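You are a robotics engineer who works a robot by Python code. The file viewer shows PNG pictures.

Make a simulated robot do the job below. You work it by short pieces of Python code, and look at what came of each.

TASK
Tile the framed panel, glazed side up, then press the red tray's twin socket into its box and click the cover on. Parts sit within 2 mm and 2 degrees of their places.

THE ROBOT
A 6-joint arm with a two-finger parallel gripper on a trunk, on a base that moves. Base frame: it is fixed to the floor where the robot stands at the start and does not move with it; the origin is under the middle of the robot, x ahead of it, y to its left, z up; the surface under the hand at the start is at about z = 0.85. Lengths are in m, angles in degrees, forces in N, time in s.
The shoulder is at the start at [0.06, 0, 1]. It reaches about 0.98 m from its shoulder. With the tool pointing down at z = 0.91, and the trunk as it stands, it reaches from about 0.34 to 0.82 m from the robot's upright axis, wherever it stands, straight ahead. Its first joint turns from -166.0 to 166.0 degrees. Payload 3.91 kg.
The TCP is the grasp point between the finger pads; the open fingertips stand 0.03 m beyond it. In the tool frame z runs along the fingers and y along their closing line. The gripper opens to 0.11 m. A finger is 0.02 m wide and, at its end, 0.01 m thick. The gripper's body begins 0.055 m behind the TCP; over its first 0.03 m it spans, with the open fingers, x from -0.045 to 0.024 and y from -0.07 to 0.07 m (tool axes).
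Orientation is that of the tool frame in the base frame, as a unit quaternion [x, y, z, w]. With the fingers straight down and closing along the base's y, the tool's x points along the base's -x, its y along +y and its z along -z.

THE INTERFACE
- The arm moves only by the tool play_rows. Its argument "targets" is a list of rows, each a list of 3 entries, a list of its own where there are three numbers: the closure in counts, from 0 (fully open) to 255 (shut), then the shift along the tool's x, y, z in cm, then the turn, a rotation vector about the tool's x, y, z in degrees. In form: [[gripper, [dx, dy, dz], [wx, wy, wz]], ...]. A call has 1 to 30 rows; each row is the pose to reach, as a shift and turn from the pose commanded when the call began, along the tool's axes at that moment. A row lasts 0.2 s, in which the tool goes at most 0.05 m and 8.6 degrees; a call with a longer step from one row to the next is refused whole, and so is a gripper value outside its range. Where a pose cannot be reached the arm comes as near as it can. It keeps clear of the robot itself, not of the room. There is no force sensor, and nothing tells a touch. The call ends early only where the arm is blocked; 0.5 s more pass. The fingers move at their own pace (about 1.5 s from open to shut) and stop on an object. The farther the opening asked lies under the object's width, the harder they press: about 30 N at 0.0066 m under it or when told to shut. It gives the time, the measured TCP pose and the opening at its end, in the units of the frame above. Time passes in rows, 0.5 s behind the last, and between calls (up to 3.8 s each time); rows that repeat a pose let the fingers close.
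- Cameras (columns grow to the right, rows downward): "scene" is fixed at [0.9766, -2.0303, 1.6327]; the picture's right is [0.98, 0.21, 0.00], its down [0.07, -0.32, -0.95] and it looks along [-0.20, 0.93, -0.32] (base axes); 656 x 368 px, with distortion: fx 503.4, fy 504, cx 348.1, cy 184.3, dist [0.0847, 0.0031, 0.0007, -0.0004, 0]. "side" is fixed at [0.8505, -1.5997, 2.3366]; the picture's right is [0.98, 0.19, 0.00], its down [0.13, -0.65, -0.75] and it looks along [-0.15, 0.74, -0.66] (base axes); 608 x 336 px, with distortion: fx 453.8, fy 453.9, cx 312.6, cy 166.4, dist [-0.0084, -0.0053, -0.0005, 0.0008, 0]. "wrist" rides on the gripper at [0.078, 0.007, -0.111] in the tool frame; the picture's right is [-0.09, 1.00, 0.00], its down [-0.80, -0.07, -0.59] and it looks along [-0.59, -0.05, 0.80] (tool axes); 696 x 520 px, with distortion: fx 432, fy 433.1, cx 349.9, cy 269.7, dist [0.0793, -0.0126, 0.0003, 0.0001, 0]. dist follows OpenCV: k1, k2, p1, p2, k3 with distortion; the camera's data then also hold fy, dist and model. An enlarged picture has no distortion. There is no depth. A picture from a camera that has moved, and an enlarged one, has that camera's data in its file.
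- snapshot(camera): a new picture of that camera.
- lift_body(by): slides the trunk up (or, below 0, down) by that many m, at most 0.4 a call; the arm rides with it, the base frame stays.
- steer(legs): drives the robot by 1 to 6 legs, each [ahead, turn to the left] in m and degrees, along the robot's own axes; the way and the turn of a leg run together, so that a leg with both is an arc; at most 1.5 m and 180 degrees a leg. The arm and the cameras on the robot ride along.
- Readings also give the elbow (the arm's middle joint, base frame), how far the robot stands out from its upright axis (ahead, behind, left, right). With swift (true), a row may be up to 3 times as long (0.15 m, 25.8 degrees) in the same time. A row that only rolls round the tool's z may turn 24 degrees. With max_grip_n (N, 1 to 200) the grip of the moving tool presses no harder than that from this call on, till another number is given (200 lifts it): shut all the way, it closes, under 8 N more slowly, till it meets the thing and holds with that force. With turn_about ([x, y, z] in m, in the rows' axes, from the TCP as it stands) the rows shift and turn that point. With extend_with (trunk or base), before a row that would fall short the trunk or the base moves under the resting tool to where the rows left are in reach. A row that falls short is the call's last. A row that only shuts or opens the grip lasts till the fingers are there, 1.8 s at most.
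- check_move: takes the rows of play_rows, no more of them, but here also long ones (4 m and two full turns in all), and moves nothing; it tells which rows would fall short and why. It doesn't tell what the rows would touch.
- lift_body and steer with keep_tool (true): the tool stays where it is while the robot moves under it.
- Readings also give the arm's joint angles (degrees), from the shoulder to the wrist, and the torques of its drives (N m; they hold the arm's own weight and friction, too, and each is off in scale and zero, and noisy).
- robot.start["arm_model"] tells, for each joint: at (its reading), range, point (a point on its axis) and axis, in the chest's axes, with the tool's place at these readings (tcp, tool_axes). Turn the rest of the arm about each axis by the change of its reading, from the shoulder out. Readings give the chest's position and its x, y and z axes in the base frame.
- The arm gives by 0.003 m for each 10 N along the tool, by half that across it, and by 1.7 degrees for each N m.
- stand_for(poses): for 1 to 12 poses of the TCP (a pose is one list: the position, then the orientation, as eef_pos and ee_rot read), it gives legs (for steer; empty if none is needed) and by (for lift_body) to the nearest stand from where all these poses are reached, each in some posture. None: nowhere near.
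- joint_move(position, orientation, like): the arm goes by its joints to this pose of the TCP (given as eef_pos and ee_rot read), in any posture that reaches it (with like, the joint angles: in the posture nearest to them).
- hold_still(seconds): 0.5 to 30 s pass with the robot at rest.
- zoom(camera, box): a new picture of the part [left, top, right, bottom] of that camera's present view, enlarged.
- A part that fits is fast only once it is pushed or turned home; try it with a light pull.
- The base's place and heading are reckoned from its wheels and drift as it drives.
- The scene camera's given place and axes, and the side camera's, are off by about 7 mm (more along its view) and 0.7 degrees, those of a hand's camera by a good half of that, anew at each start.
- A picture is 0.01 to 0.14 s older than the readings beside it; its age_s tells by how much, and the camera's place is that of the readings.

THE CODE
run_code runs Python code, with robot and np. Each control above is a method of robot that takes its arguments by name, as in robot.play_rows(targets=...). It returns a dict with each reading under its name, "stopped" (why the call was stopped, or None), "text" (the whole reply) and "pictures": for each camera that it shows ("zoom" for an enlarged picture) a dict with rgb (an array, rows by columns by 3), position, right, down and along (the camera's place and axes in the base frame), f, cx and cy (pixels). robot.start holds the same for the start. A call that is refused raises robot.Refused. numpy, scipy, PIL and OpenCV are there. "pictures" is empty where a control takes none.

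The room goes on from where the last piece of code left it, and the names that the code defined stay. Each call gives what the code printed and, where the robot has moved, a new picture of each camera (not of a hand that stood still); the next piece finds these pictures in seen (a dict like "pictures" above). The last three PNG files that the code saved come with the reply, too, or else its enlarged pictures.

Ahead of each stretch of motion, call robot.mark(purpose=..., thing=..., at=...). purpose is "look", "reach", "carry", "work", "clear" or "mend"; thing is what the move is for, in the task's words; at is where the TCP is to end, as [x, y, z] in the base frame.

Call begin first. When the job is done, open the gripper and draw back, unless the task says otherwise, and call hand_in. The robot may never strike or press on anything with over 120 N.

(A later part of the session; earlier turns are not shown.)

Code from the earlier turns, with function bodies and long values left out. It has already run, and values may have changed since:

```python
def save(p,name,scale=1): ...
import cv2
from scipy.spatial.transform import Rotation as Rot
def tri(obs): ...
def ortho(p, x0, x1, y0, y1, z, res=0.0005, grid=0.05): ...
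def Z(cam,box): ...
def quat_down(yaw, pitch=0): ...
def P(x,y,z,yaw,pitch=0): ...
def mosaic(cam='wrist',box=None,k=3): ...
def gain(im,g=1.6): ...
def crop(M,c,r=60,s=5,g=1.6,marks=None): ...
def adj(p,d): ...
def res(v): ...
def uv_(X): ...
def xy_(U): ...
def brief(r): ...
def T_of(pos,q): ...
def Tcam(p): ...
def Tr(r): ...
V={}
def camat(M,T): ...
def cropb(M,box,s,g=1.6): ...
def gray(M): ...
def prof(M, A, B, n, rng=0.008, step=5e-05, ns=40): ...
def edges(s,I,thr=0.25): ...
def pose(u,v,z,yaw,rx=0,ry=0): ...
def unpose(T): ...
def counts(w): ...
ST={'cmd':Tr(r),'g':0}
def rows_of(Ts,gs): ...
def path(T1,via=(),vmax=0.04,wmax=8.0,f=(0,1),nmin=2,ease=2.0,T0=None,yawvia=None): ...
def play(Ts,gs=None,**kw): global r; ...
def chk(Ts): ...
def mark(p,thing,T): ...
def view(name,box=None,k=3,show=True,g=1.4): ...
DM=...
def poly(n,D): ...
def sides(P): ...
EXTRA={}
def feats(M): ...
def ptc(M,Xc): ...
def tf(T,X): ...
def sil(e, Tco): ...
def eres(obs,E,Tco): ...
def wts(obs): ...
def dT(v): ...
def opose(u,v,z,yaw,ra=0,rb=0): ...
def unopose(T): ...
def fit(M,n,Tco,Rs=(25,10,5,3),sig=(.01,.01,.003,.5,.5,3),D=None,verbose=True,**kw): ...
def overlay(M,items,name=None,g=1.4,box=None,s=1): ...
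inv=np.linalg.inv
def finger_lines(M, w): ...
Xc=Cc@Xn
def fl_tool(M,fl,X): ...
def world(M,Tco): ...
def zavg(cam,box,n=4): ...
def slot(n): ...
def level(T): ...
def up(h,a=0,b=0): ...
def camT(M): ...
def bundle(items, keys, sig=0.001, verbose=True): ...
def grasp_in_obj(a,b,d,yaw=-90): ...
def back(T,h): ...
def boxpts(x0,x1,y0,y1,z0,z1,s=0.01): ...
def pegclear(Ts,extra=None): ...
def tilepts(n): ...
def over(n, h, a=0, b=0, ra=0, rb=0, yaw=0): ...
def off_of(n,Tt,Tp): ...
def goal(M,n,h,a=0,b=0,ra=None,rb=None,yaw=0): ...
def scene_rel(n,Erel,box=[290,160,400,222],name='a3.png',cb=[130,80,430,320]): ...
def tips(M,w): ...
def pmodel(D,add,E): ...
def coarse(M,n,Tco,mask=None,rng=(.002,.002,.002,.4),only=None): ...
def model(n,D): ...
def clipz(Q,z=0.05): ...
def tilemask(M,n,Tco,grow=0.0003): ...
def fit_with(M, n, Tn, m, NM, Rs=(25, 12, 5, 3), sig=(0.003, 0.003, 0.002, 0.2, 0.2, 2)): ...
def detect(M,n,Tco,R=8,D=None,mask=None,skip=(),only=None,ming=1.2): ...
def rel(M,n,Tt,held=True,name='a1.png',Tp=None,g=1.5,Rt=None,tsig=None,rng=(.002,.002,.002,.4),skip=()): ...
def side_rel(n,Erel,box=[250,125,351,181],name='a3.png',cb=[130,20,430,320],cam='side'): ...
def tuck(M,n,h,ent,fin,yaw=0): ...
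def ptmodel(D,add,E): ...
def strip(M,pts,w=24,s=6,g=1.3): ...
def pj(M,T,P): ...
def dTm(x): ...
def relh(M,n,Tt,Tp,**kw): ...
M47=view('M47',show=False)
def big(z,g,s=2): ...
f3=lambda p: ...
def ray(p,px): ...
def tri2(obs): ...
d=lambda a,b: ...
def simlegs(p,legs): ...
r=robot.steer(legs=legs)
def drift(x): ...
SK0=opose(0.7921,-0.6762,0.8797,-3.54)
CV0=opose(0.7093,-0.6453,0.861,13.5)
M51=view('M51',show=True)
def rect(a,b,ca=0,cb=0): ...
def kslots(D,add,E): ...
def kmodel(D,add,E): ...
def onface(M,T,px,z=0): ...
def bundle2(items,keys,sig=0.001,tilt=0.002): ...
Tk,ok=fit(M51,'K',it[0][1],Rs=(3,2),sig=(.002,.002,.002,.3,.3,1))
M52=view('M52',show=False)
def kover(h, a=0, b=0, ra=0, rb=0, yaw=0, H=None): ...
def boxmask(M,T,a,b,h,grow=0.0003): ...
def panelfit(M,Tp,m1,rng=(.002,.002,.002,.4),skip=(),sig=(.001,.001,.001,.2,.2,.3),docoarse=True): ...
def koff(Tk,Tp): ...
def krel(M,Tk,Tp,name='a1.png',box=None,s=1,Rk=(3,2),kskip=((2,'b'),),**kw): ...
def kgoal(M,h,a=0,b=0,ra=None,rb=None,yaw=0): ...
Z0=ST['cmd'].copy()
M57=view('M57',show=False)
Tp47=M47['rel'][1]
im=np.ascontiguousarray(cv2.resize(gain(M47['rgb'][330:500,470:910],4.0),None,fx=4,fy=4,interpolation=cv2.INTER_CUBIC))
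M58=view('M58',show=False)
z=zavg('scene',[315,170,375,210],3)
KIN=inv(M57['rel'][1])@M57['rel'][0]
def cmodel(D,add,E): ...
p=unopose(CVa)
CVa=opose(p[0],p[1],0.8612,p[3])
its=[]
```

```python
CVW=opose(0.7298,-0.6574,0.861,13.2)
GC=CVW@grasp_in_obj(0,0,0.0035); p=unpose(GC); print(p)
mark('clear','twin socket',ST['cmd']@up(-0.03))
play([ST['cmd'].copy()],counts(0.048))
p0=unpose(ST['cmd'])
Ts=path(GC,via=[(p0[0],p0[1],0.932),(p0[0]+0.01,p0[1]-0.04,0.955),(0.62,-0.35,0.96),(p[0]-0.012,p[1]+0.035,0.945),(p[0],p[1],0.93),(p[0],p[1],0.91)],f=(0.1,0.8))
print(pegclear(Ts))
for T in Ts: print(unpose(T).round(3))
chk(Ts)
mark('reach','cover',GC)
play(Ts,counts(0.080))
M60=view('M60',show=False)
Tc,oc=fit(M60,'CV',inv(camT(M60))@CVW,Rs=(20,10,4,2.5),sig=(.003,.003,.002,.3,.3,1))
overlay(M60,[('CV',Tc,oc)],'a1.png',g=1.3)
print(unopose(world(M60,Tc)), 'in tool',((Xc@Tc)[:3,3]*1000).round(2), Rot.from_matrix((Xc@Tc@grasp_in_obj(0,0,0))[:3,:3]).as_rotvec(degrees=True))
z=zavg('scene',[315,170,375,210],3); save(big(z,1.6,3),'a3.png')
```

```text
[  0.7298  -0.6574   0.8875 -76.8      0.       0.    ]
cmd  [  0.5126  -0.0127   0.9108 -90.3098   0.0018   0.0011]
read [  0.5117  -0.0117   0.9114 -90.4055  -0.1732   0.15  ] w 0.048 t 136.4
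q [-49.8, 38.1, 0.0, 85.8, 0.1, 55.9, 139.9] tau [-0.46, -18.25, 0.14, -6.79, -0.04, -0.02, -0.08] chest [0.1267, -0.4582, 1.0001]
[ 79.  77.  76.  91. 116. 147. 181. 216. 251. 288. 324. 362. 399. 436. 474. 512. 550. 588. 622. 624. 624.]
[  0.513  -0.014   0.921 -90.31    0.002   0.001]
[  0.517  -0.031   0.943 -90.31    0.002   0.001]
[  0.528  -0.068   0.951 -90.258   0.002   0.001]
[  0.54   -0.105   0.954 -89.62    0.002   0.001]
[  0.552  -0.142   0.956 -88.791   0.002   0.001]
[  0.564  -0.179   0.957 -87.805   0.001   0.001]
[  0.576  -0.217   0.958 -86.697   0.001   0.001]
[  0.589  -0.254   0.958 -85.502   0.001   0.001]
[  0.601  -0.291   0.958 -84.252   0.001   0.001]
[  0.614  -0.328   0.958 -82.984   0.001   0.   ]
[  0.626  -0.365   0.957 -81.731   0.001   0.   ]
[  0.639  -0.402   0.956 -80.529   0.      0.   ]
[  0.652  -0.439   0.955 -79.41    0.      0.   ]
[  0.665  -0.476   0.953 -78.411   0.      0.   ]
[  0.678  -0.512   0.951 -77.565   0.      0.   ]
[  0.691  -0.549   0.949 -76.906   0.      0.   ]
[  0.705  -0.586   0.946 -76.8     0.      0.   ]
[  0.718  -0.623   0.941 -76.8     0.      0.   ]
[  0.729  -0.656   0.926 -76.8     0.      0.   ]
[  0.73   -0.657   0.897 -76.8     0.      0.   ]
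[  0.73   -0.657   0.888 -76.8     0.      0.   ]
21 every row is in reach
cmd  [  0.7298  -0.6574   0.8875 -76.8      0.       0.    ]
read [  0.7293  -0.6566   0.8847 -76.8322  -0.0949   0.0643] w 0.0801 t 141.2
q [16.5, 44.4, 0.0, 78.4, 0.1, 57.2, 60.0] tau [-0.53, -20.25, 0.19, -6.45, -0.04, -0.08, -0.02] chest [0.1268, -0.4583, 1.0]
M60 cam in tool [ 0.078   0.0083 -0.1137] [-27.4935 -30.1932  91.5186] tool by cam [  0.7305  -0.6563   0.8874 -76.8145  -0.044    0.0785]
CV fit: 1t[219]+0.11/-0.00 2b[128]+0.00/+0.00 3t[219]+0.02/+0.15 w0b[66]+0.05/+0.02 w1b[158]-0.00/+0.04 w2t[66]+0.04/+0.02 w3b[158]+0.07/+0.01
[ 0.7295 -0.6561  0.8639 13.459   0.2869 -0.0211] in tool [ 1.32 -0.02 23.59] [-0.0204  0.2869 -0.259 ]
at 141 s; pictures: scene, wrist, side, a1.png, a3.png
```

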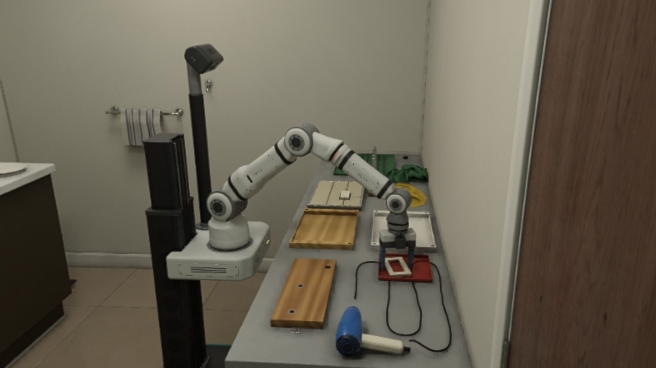

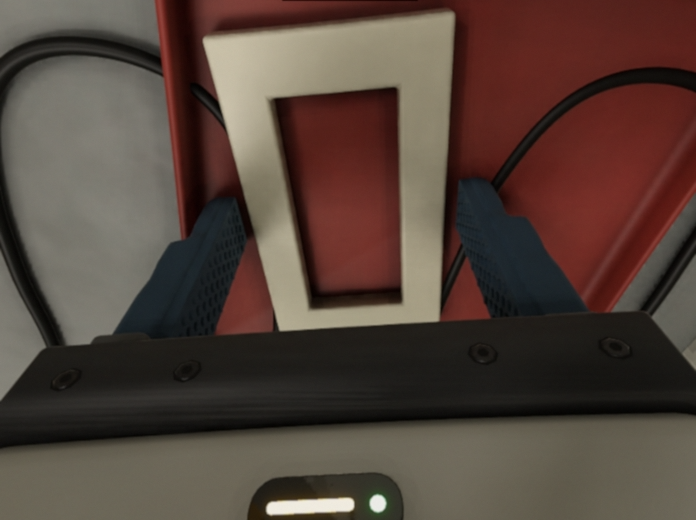

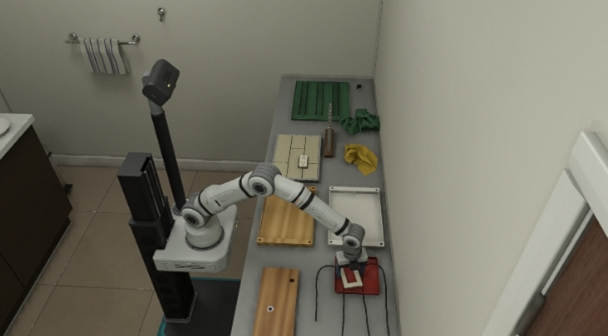

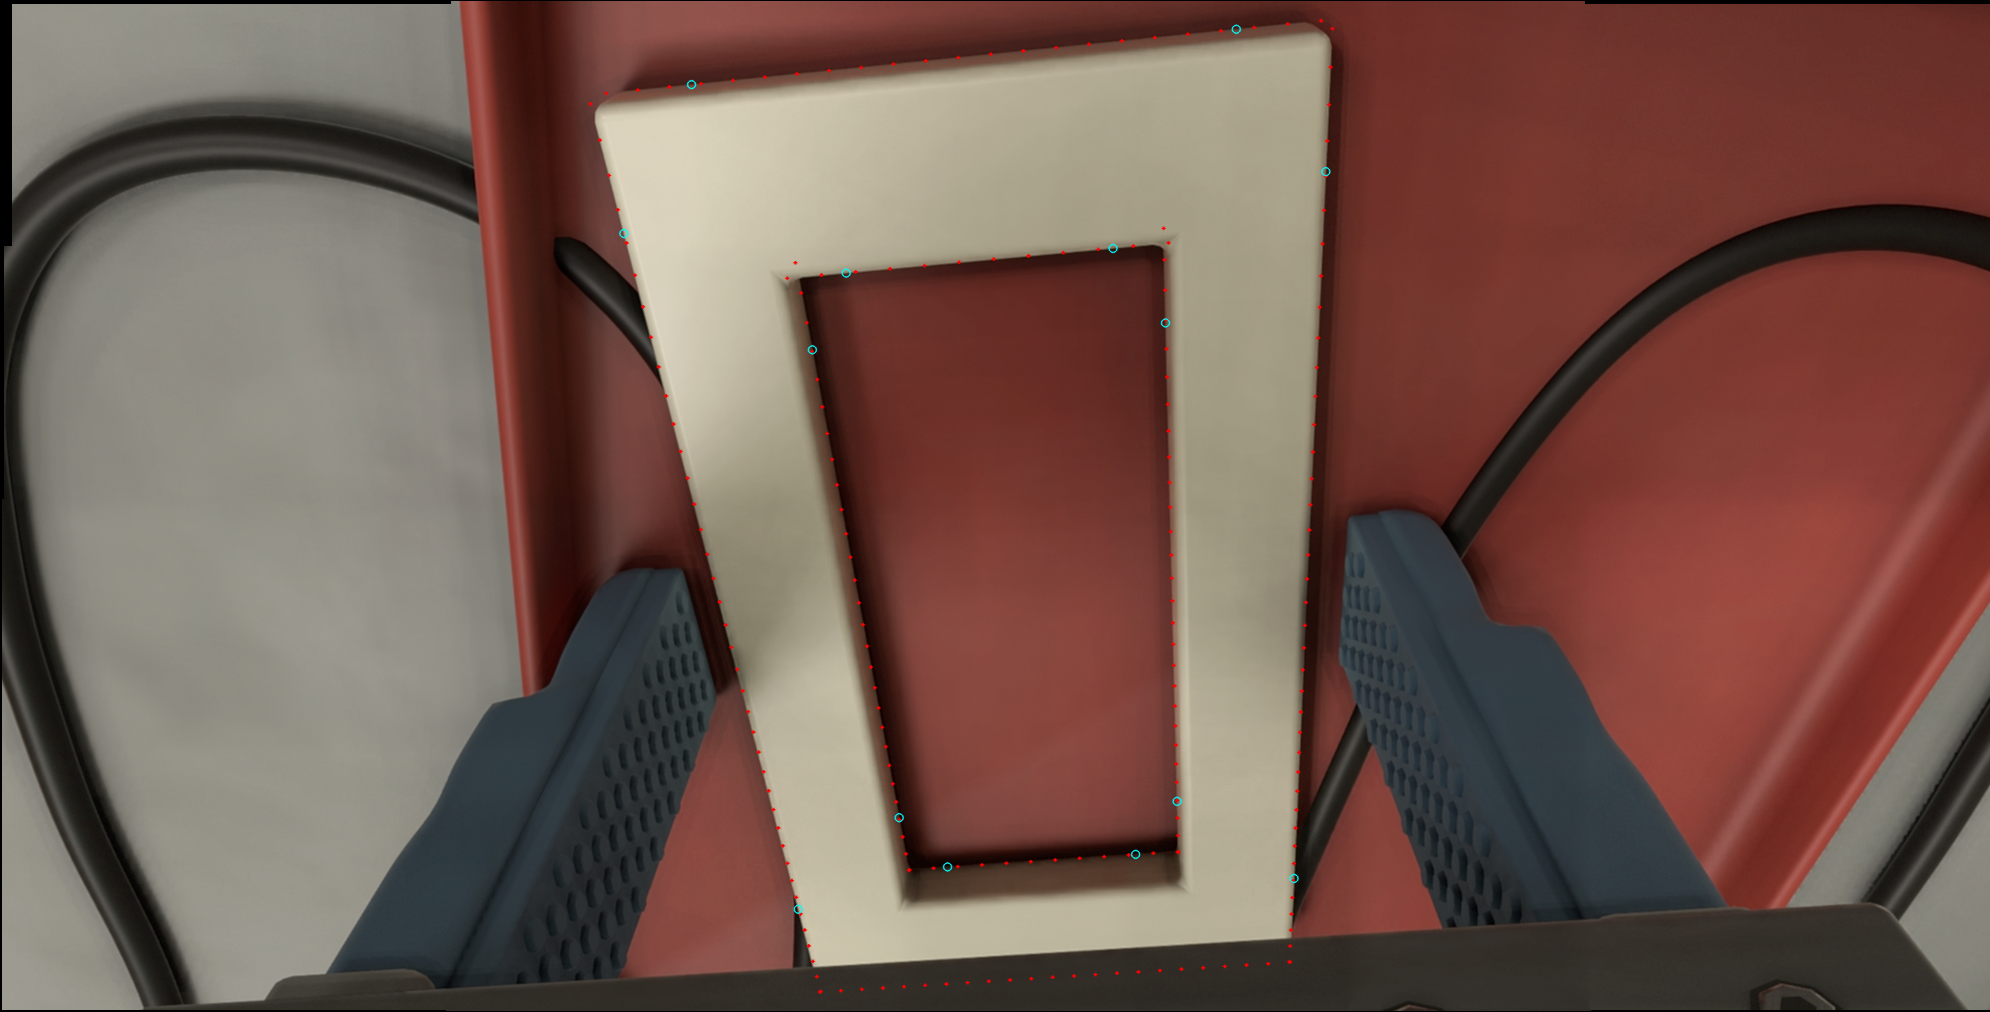

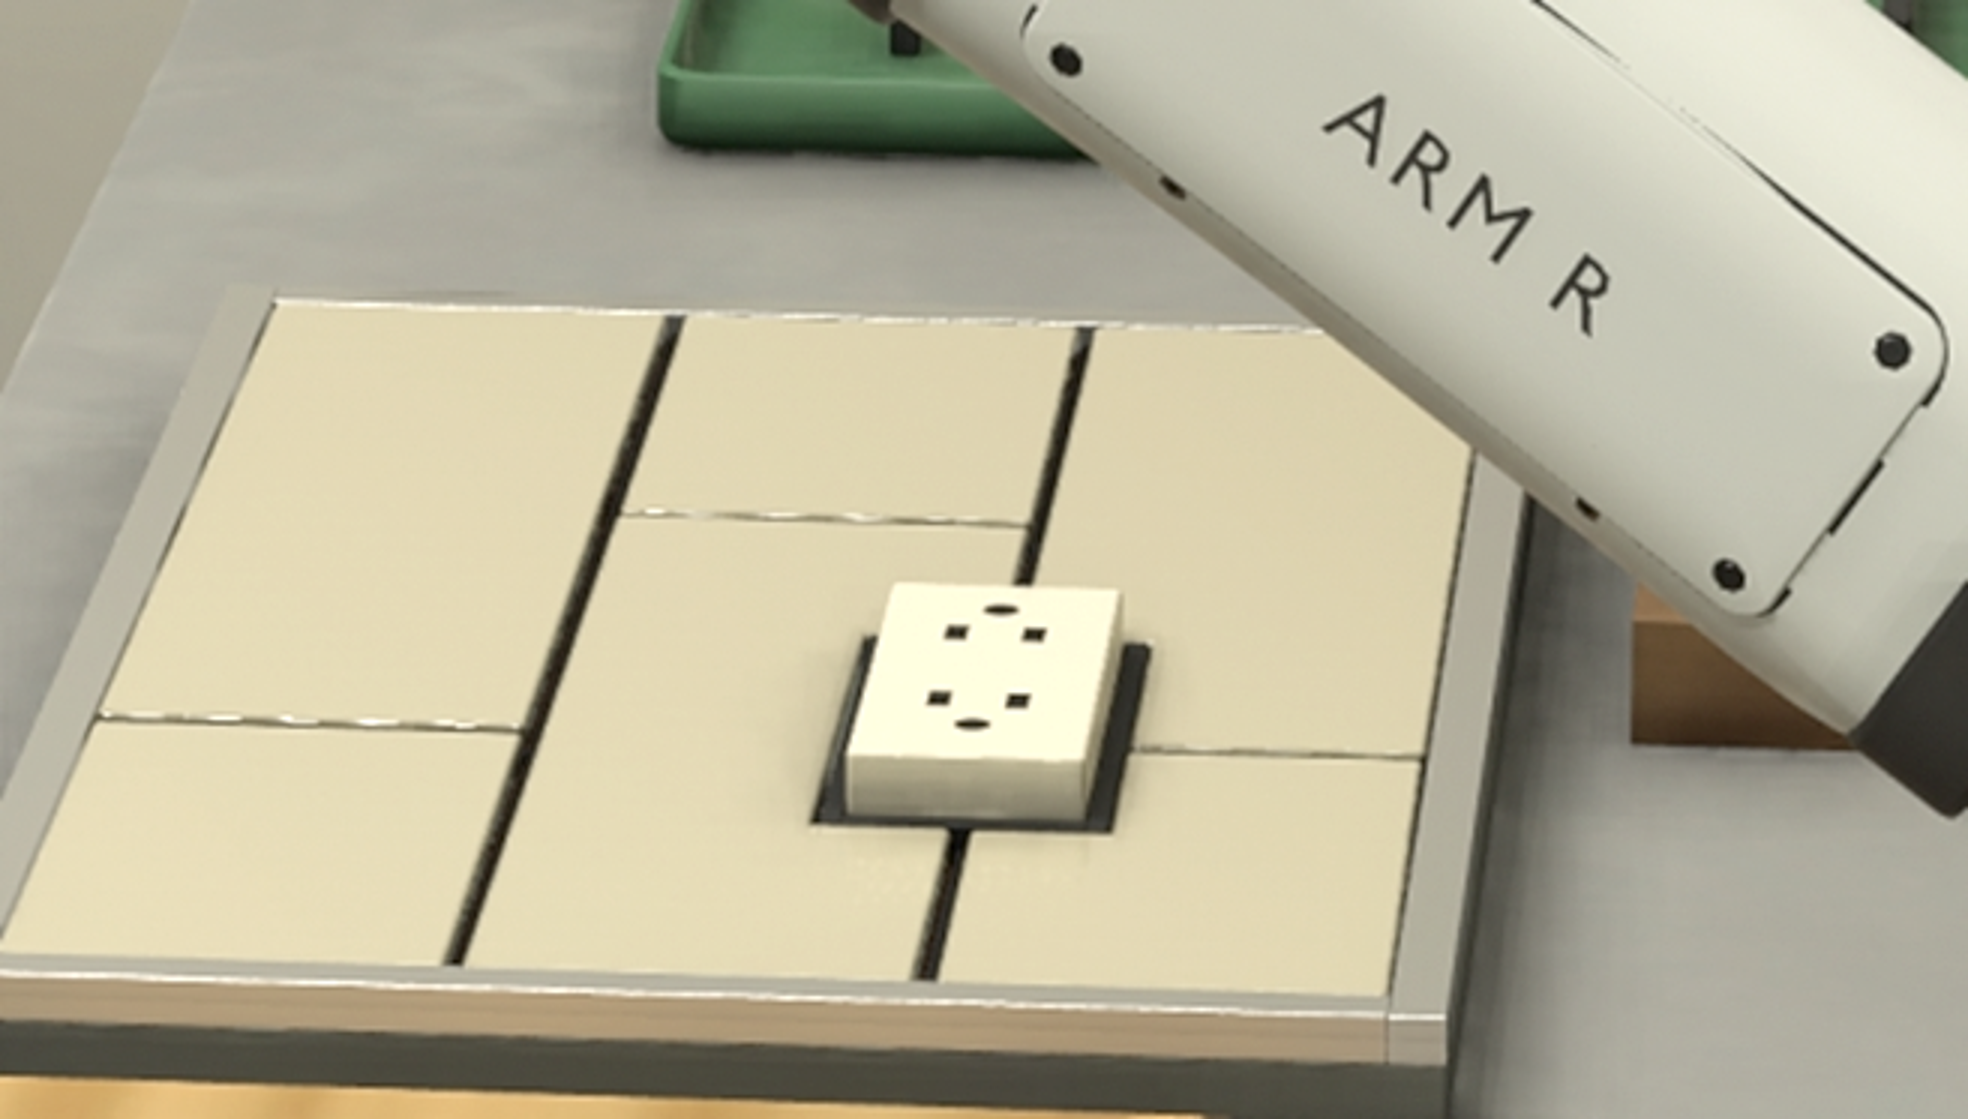

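```python
G=ST['cmd']@dTm(np.array([0.8,-0.1,-2.0,0,0,-0.25]))
play([G,G.copy()],counts(0.075))
M61=view('M61',show=False)
Tc,oc=fit(M61,'CV',inv(camT(M61))@world(M60,Tc),Rs=(14,8,4,2.5),sig=(.003,.003,.002,.3,.3,1))
overlay(M61,[('CV',Tc,oc)],'a1.png',g=1.3)
print(unopose(world(M61,Tc)), 'in tool',((Xc@Tc)[:3,3]*1000).round(2), Rot.from_matrix((Xc@Tc@grasp_in_obj(0,0,0))[:3,:3]).as_rotvec(degrees=True))
```

```text
cmd  [  0.7295  -0.6566   0.8895 -76.55     0.       0.    ]
read [  0.7288  -0.6551   0.8887 -76.324    0.       0.    ] w 0.0755 t 142.0
q [16.4, 44.1, 0.0, 78.6, 0.1, 57.3, 59.6] tau [-0.1, -19.61, 0.05, -6.57, 0.0, -0.07, -0.09] chest [0.1269, -0.4582, 1.0]
M61 cam in tool [ 0.079   0.0071 -0.1123] [-27.4537 -30.0864  91.5369] tool by cam [  0.7286  -0.6539   0.8899 -76.2943   0.0071   0.1057]
CV fit: 1t[223]+0.12/-0.01 2b[128]+0.01/+0.00 3t[223]+0.01/+0.14 w0b[66]+0.03/+0.03 w1b[158]+0.01/+0.04 w2t[66]+0.03/+0.02 w3b[158]+0.07/+0.01
[ 0.7301 -0.6565  0.8626 13.2014  0.3645 -0.0075] in tool [ 0.04  0.62 26.91] [-0.0083  0.3645  0.2486]
at 142 s; pictures: scene, wrist, side, a1.png
```

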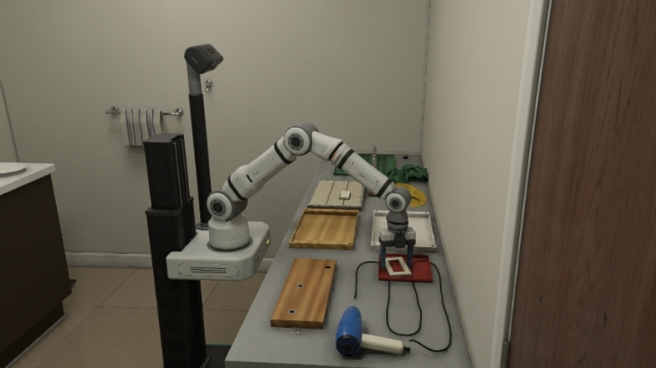

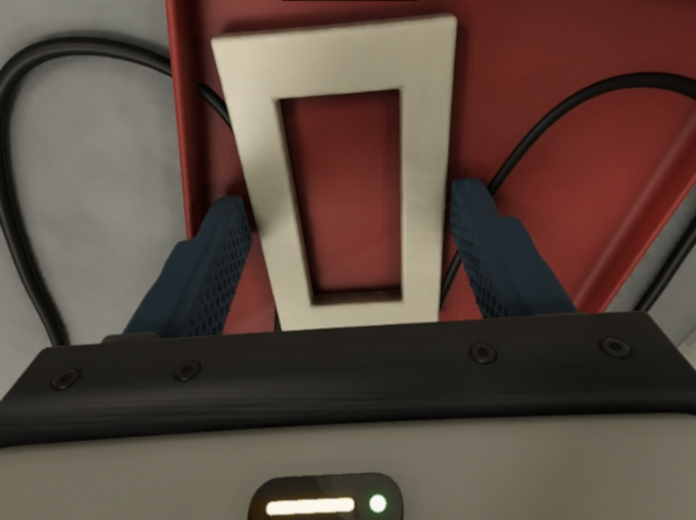

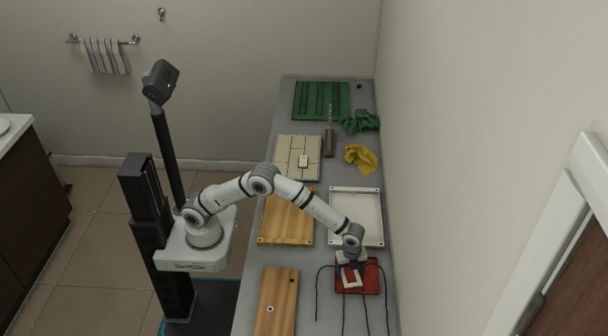

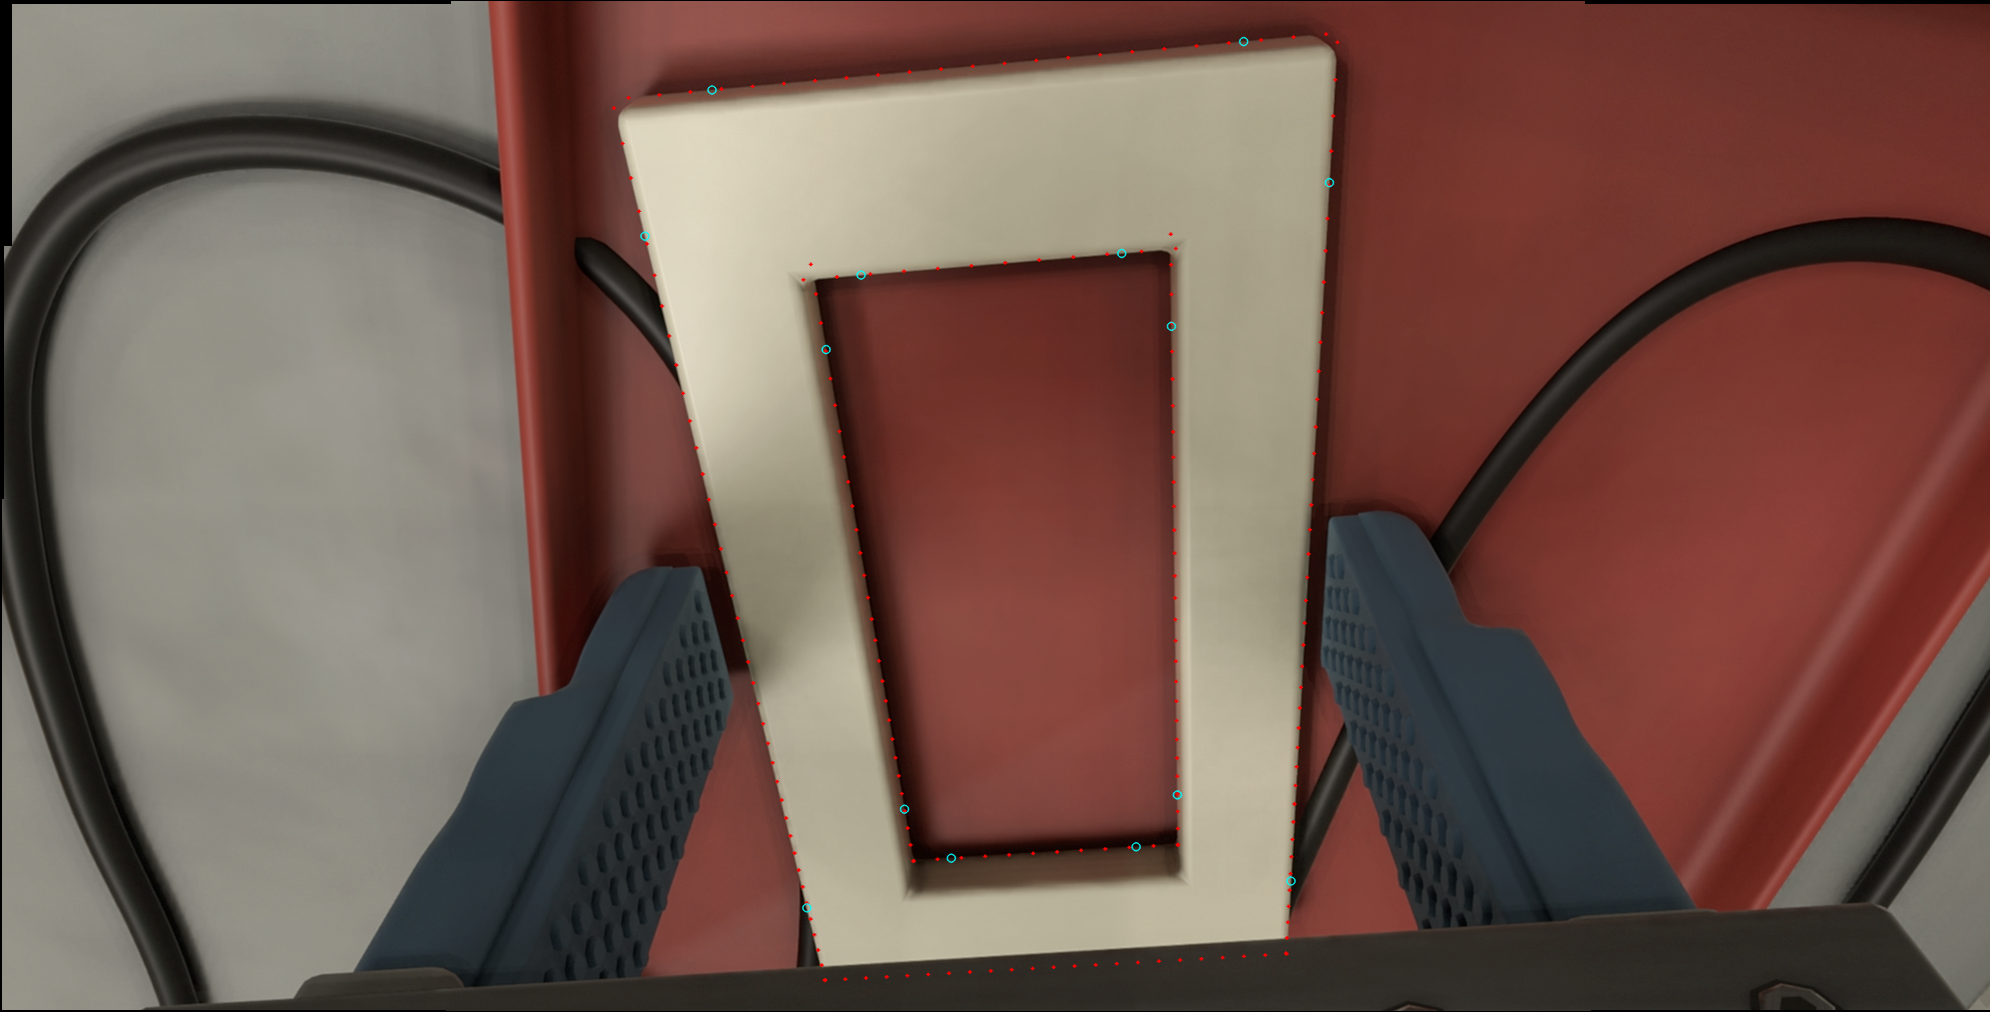

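```python
G=ST['cmd']@dTm(np.array([0,0.3,0.5,0,0,0.15]))
play([G,G.copy(),G.copy()],counts(0.062))
M62=view('M62',show=False)
Tc,oc=fit(M62,'CV',Tc,Rs=(10,6,4,2.5),sig=(.003,.003,.002,.3,.3,1))
its=its+[['CV',Tc,oc]]
print(unopose(world(M62,Tc)), 'in tool',((Xc@Tc)[:3,3]*1000).round(2), Rot.from_matrix((Xc@Tc@grasp_in_obj(0,0,0))[:3,:3]).as_rotvec(degrees=True))
_DM=dict(DM)
bundle2(its,['cL','cH','cw','cl','crho'],sig=0.0005,tilt=0.003)
Tc,oc=fit(M62,'CV',its[-1][1],Rs=(3,2),sig=(.003,.003,.002,.3,.3,1))
overlay(M62,[('CV',Tc,oc)],'a1.png',g=1.3)
print(unopose(world(M62,Tc)), 'in tool',((Xc@Tc)[:3,3]*1000).round(2), Rot.from_matrix((Xc@Tc@grasp_in_obj(0,0,0))[:3,:3]).as_rotvec(degrees=True))
```

```text
cmd  [  0.7298  -0.6566   0.889  -76.7      0.       0.    ]
read [  0.729   -0.6551   0.8883 -76.8322  -0.0949   0.0643] w 0.0691 t 142.7
q [16.4, 44.1, 0.0, 78.6, 0.1, 57.3, 60.1] tau [-0.39, -19.91, 0.25, -6.6, 0.07, -0.07, -0.14] chest [0.1269, -0.4583, 1.0]
M62 cam in tool [ 0.078   0.0078 -0.1116] [-27.5711 -30.2385  91.4433] tool by cam [  0.7298  -0.655    0.889  -76.7513  -0.0404  -0.0043]
CV fit: 1t[174]+0.11/-0.01 2b[128]+0.01/+0.00 3t[194]+0.01/+0.15 w0b[66]+0.03/+0.01 w1b[158]+0.00/+0.05 w2t[66]+0.03/+0.01 w3b[158]+0.07/+0.01
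[ 0.7299 -0.6564  0.8627 13.5468  0.329  -0.0238] in tool [ 0.11  0.09 26.34] [-0.0231  0.329  -0.2468]
{'cL': np.float64(120.03), 'cH': np.float64(7.69), 'cw': np.float64(39.08), 'cl': np.float64(85.24), 'crho': np.float64(0.55)}
CV fit: 1t[174]+0.01/-0.00 2b[129]+0.01/+0.01 3t[192]-0.02/-0.02 w0b[67]+0.00/-0.00 w1b[159]-0.00/+0.01 w2t[67]+0.02/+0.01 w3b[159]-0.02/-0.03
[ 0.7299 -0.6566  0.8629 13.5546  0.0221 -0.0804] in tool [ 0.    0.07 26.15] [-0.0803  0.0223 -0.2546]
at 143 s; pictures: scene, wrist, side, a1.png
```

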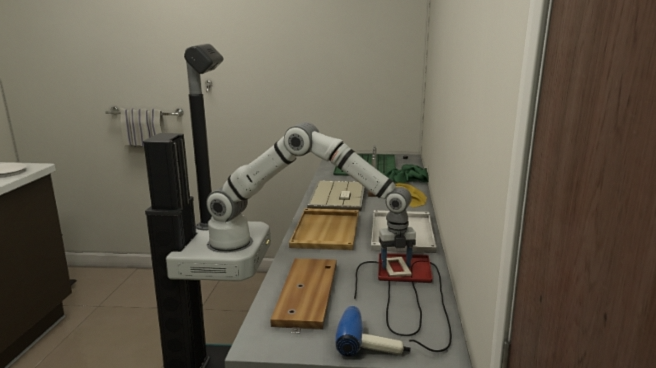

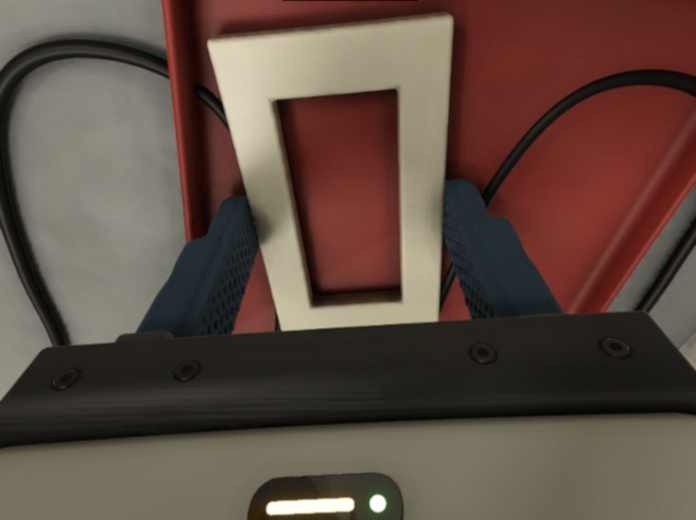

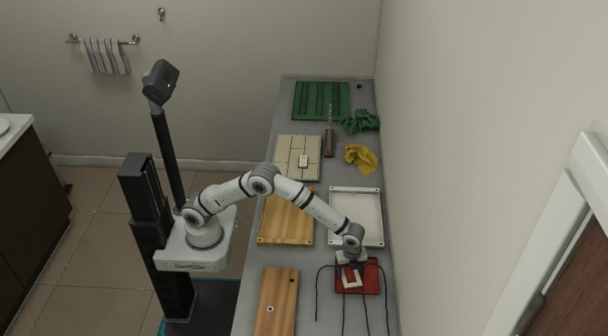

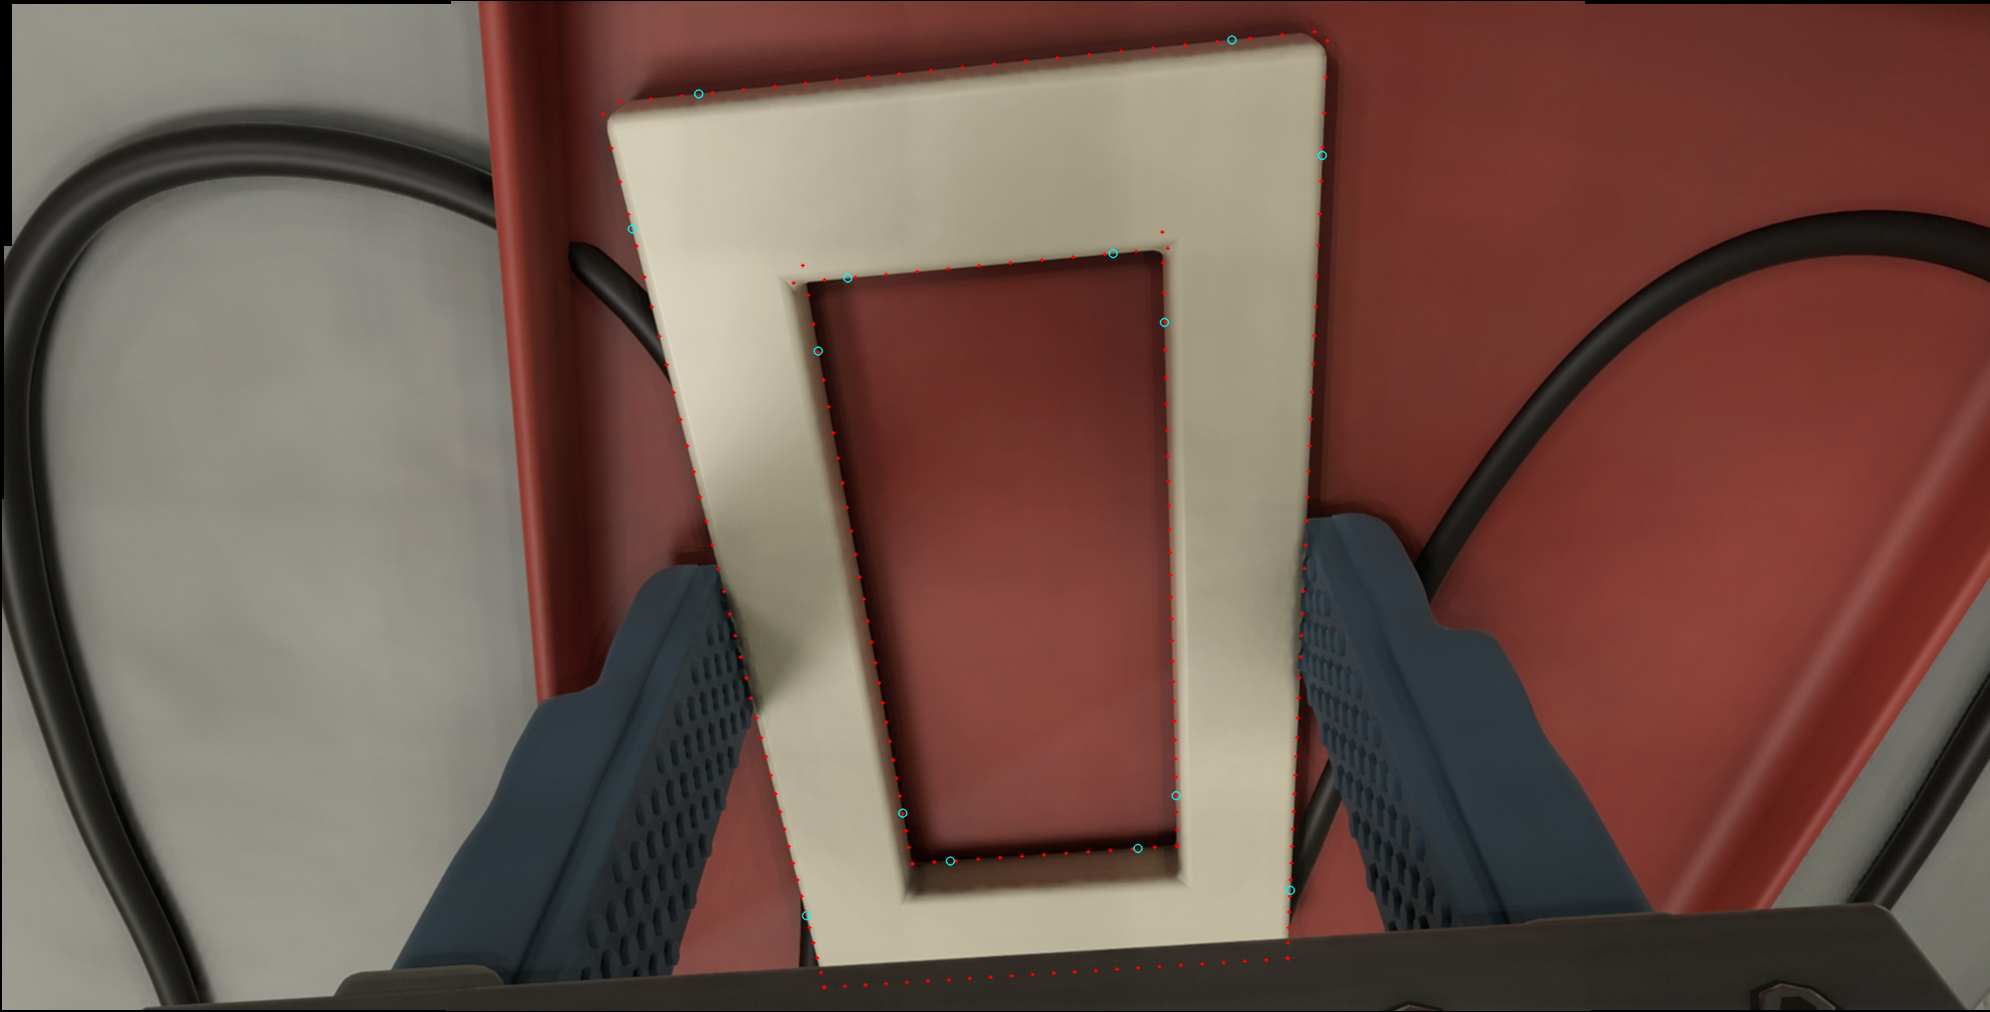

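```python
TcH=Tc.copy()
PW3=opose(0.4770,0.0392,0.8637,-0.33)
KT=np.array([KIN[0,3],KIN[1,3],KIN[2,3]])
def cover_at(h,a=0,b=0,ra=0,rb=0,yaw=0):
    # cover pose in the panel, set by the middle of its underside, h above the tiles, centred on the socket
    W=np.eye(4); W[:3,3]=[KT[0]+a,KT[1]+b,DM['t']+h]; W[:3,:3]=Rot.from_rotvec([ra,rb,yaw-0.07],degrees=True).as_matrix()
    return W@up(DM['cH'])
Hc=PW3@cover_at(0.0106+0.004)@inv(Xc@TcH); p=unpose(Hc); print(p)
Hc=pose(p[0],p[1],p[2],p[3]+0.1,0,0); p0=unpose(ST['cmd'])
Ts=path(Hc,via=[(p0[0],p0[1],0.915),(p0[0]-0.012,p0[1]+0.03,0.95),(0.62,-0.36,0.96),(0.535,-0.09,0.96),(p[0],p[1]-0.003,0.952),(p[0],p[1],0.935)],f=(0.1,0.8),ease=2.5)
ex=tf(Xc@TcH,[[x,y,-DM['cH']] for x,y in rect(.035,.06)])
print(pegclear(Ts,ex))
for T in Ts: print(unpose(T).round(3))
chk(Ts)
mark('carry','cover onto the socket',Hc@up(0.0146))
play(Ts)
M63=view('M63',show=True)
```

```text
[  0.5134  -0.011    0.9196 -90.6546   0.0803  -0.0225]
[623. 617. 590. 554. 517. 481. 444. 408. 372. 337. 301. 266. 231. 196. 163. 131. 103.  82.  73.  79.  77.  77.]
[  0.73   -0.656   0.897 -76.7     0.      0.   ]
[  0.727  -0.651   0.918 -76.7     0.      0.   ]
[  0.717  -0.624   0.941 -76.7     0.      0.   ]
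[  0.704  -0.59    0.948 -77.199   0.      0.   ]
[  0.691  -0.554   0.952 -77.969   0.      0.   ]
[  0.678  -0.519   0.954 -78.902   0.      0.   ]
[  0.665  -0.483   0.955 -79.963   0.      0.   ]
[  0.652  -0.448   0.957 -81.122   0.      0.   ]
[  0.64   -0.412   0.958 -82.345   0.      0.   ]
[  0.627  -0.376   0.958 -83.602   0.      0.   ]
[  0.615  -0.341   0.959 -84.859   0.      0.   ]
[  0.603  -0.305   0.96  -86.085   0.      0.   ]
[  0.591  -0.269   0.96  -87.247   0.      0.   ]
[  0.58   -0.233   0.96  -88.313   0.      0.   ]
[  0.569  -0.197   0.96  -89.251   0.      0.   ]
[  0.557  -0.16    0.96  -90.028   0.      0.   ]
[  0.546  -0.124   0.959 -90.555   0.      0.   ]
[  0.535  -0.088   0.958 -90.555   0.      0.   ]
[  0.524  -0.052   0.956 -90.555   0.      0.   ]
[  0.514  -0.017   0.948 -90.555   0.      0.   ]
[  0.513  -0.011   0.927 -90.555   0.      0.   ]
[  0.513  -0.011   0.92  -90.555   0.      0.   ]
22 every row is in reach
cmd  [  0.5134  -0.011    0.9196 -90.5546   0.       0.    ]
read [  0.511   -0.0102   0.9179 -90.5672   0.0638   0.2481] w 0.0688 t 147.6
q [-49.8, 38.0, 0.0, 84.8, 0.2, 57.2, 140.0] tau [-0.26, -19.39, 0.2, -6.69, -0.05, 0.01, -0.11] chest [0.1267, -0.4582, 1.0001]
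M63 cam in tool [ 0.0784  0.0096 -0.1128] [-27.4849 -30.2404  91.5032] tool by cam [  0.5135  -0.0098   0.9197 -90.5502   0.1519   0.2386]
at 148 s; pictures: scene, wrist, side, M63.png
```

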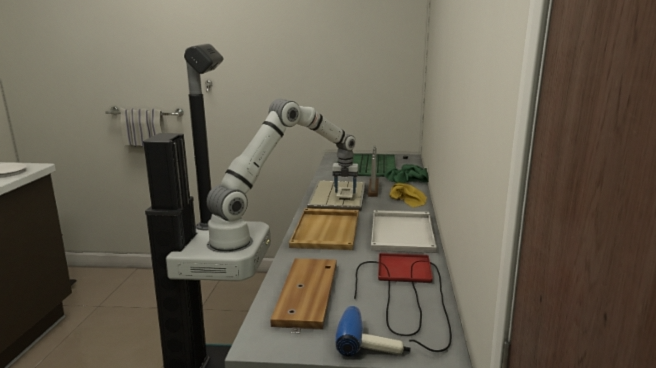

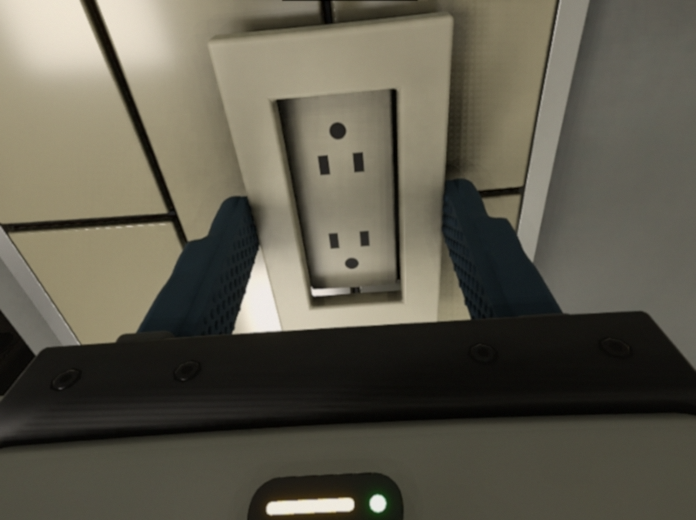

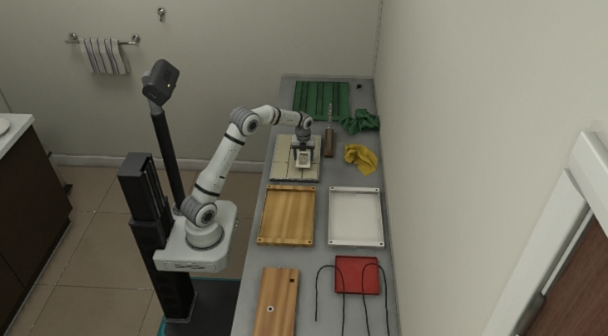

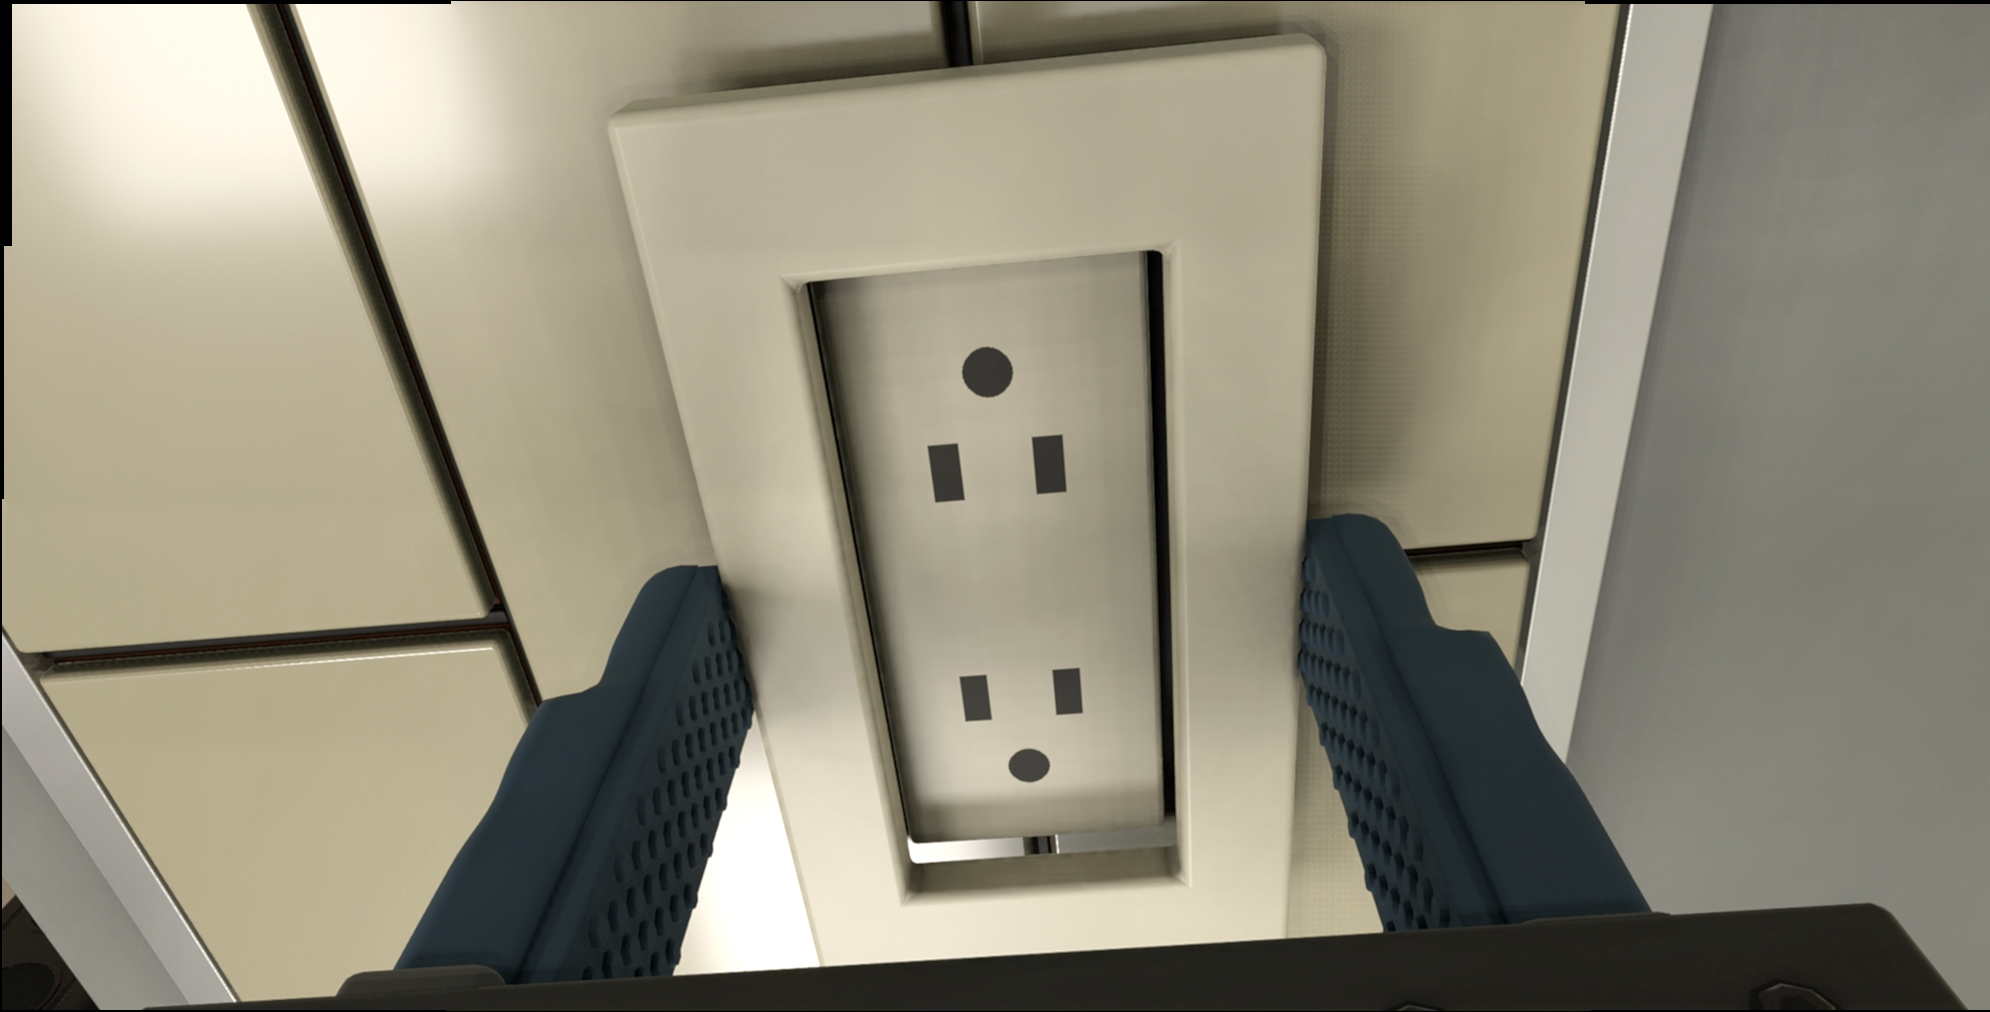

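```python
EXTRA['CVx']=lambda D,add,E:{k:e[:5]+('g',0) for k,e in cmodel(D,add,E).items()}
def coff(Tc,Tp):
    E=inv(Tp@cover_at(0)@up(-DM['cH']))@Tc@up(-DM['cH']); return np.r_[E[:3,3]*1000,Rot.from_matrix(E[:3,:3]).as_rotvec(degrees=True)]
def crel(M,Tc,Tp,name='a1.png',Rc=(2.5,1.5),csig=(.0002,.0002,.0002,.1,.1,.1),cskip=(),**kw):
    Tc,oc=fit(M,'CVx',Tc,Rs=Rc,sig=csig,skip=cskip)
    Tp,op=panelfit(M,Tp,boxmask(M,Tc,DM['cW']/2,DM['cL']/2,DM['cH']),**kw)
    Tk_,ok_=fit(M,'Ks',Tp@KIN,Rs=(5,3,2),sig=(.001,.001,.001,.05,.05,.3))
    dk=inv(Tp@KIN)@Tk_; print('socket by slots vs by panel',(dk[:3,3]*1000).round(2),Rot.from_matrix(dk[:3,:3]).as_rotvec(degrees=True).round(2))
    e=coff(Tc,Tp); M['rel']=(Tc,Tp,e); M['obs']=(oc,op)
    Tpk=Tp.copy(); Tpk[:3,3]+=Tk_[:3,3]-(Tp@KIN)[:3,3]
    print('cover off: a,b,h',e[:3].round(2),'ra,rb,yaw',e[3:].round(2),'| by slots',coff(Tc,Tpk)[:3].round(2),'| in tool',((Xc@Tc)[:3,3]*1000).round(2),Rot.from_matrix((Xc@Tc@grasp_in_obj(0,0,0))[:3,:3]).as_rotvec(degrees=True).round(2),'\n panel(cmd)',unopose(world(M,Tp)),'panel(cam)',unopose(Tcam(M)@Tp))
    if name: overlay(M,[('CV',Tc,oc),('PT',Tp,op),('Ks',Tk_,ok_)],name,g=1.4)
    return Tc,Tp,e
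Tc3,Tp,e=crel(M63,TcH,inv(camT(M63))@PW3,rng=(.003,.003,.003,.6))
```

```text
CVx fit: 1t[137]-0.02/+0.02 2b[127]+0.02/+0.01 3t[185]-0.02/-0.07 w0b[58]-0.01/-0.03 w1b[159]+0.05/+0.04 w2t[67]-0.01/+0.01 w3b[158]+0.01/-0.00
Pc fit: fr1f[167]-0.22/-0.12 fr3f[8]-0.04/-0.03 fo1t[197]+0.10/+0.02 fo3t[109]-0.05/-0.05 TE7t[177]-0.02/+0.14 TB3t[124]+0.01/+0.03 TA0t[129]+0.01/+0.01 TD0t[28]+0.01/-0.03 TD1t[120]-0.05/-0.10 TD3t[10]-0.07/-0.05 TF1t[27]-0.22/-0.21
Ks fit: s00[6]+0.01/+0.01 s01[11]-0.00/-0.00 s02[6]-0.01/-0.00 s03[11]+0.00/+0.01 s10[6]+0.01/+0.01 s11[11]+0.01/+0.01 s12[6]+0.00/-0.00 s13[11]-0.00/-0.01 s20[6]-0.01/-0.00 s21[11]-0.00/-0.00 s22[6]+0.01/+0.01 s23[11]+0.01/+0.01 s30[6]+0.00/-0.00 s31[11]+0.01/+0.01 s32[6]+0.01/+0.00 s33[11]-0.00/-0.01
socket by slots vs by panel [0.03 0.16 0.13] [-0.    0.    0.03]
cover off: a,b,h [ 1.    0.55 13.73] ra,rb,yaw [-0.01  0.2   0.08] | by slots [ 0.96  0.39 13.6 ] | in tool [ 0.02  0.06 26.2 ] [-0.09 -0.   -0.24] 
 panel(cmd) [ 0.4761  0.0387  0.8643 -0.3238  0.0073 -0.289 ] panel(cam) [ 0.4753  0.0396  0.8619 -0.5901  0.2458 -0.1369]
at 148 s; pictures: a1.png
```

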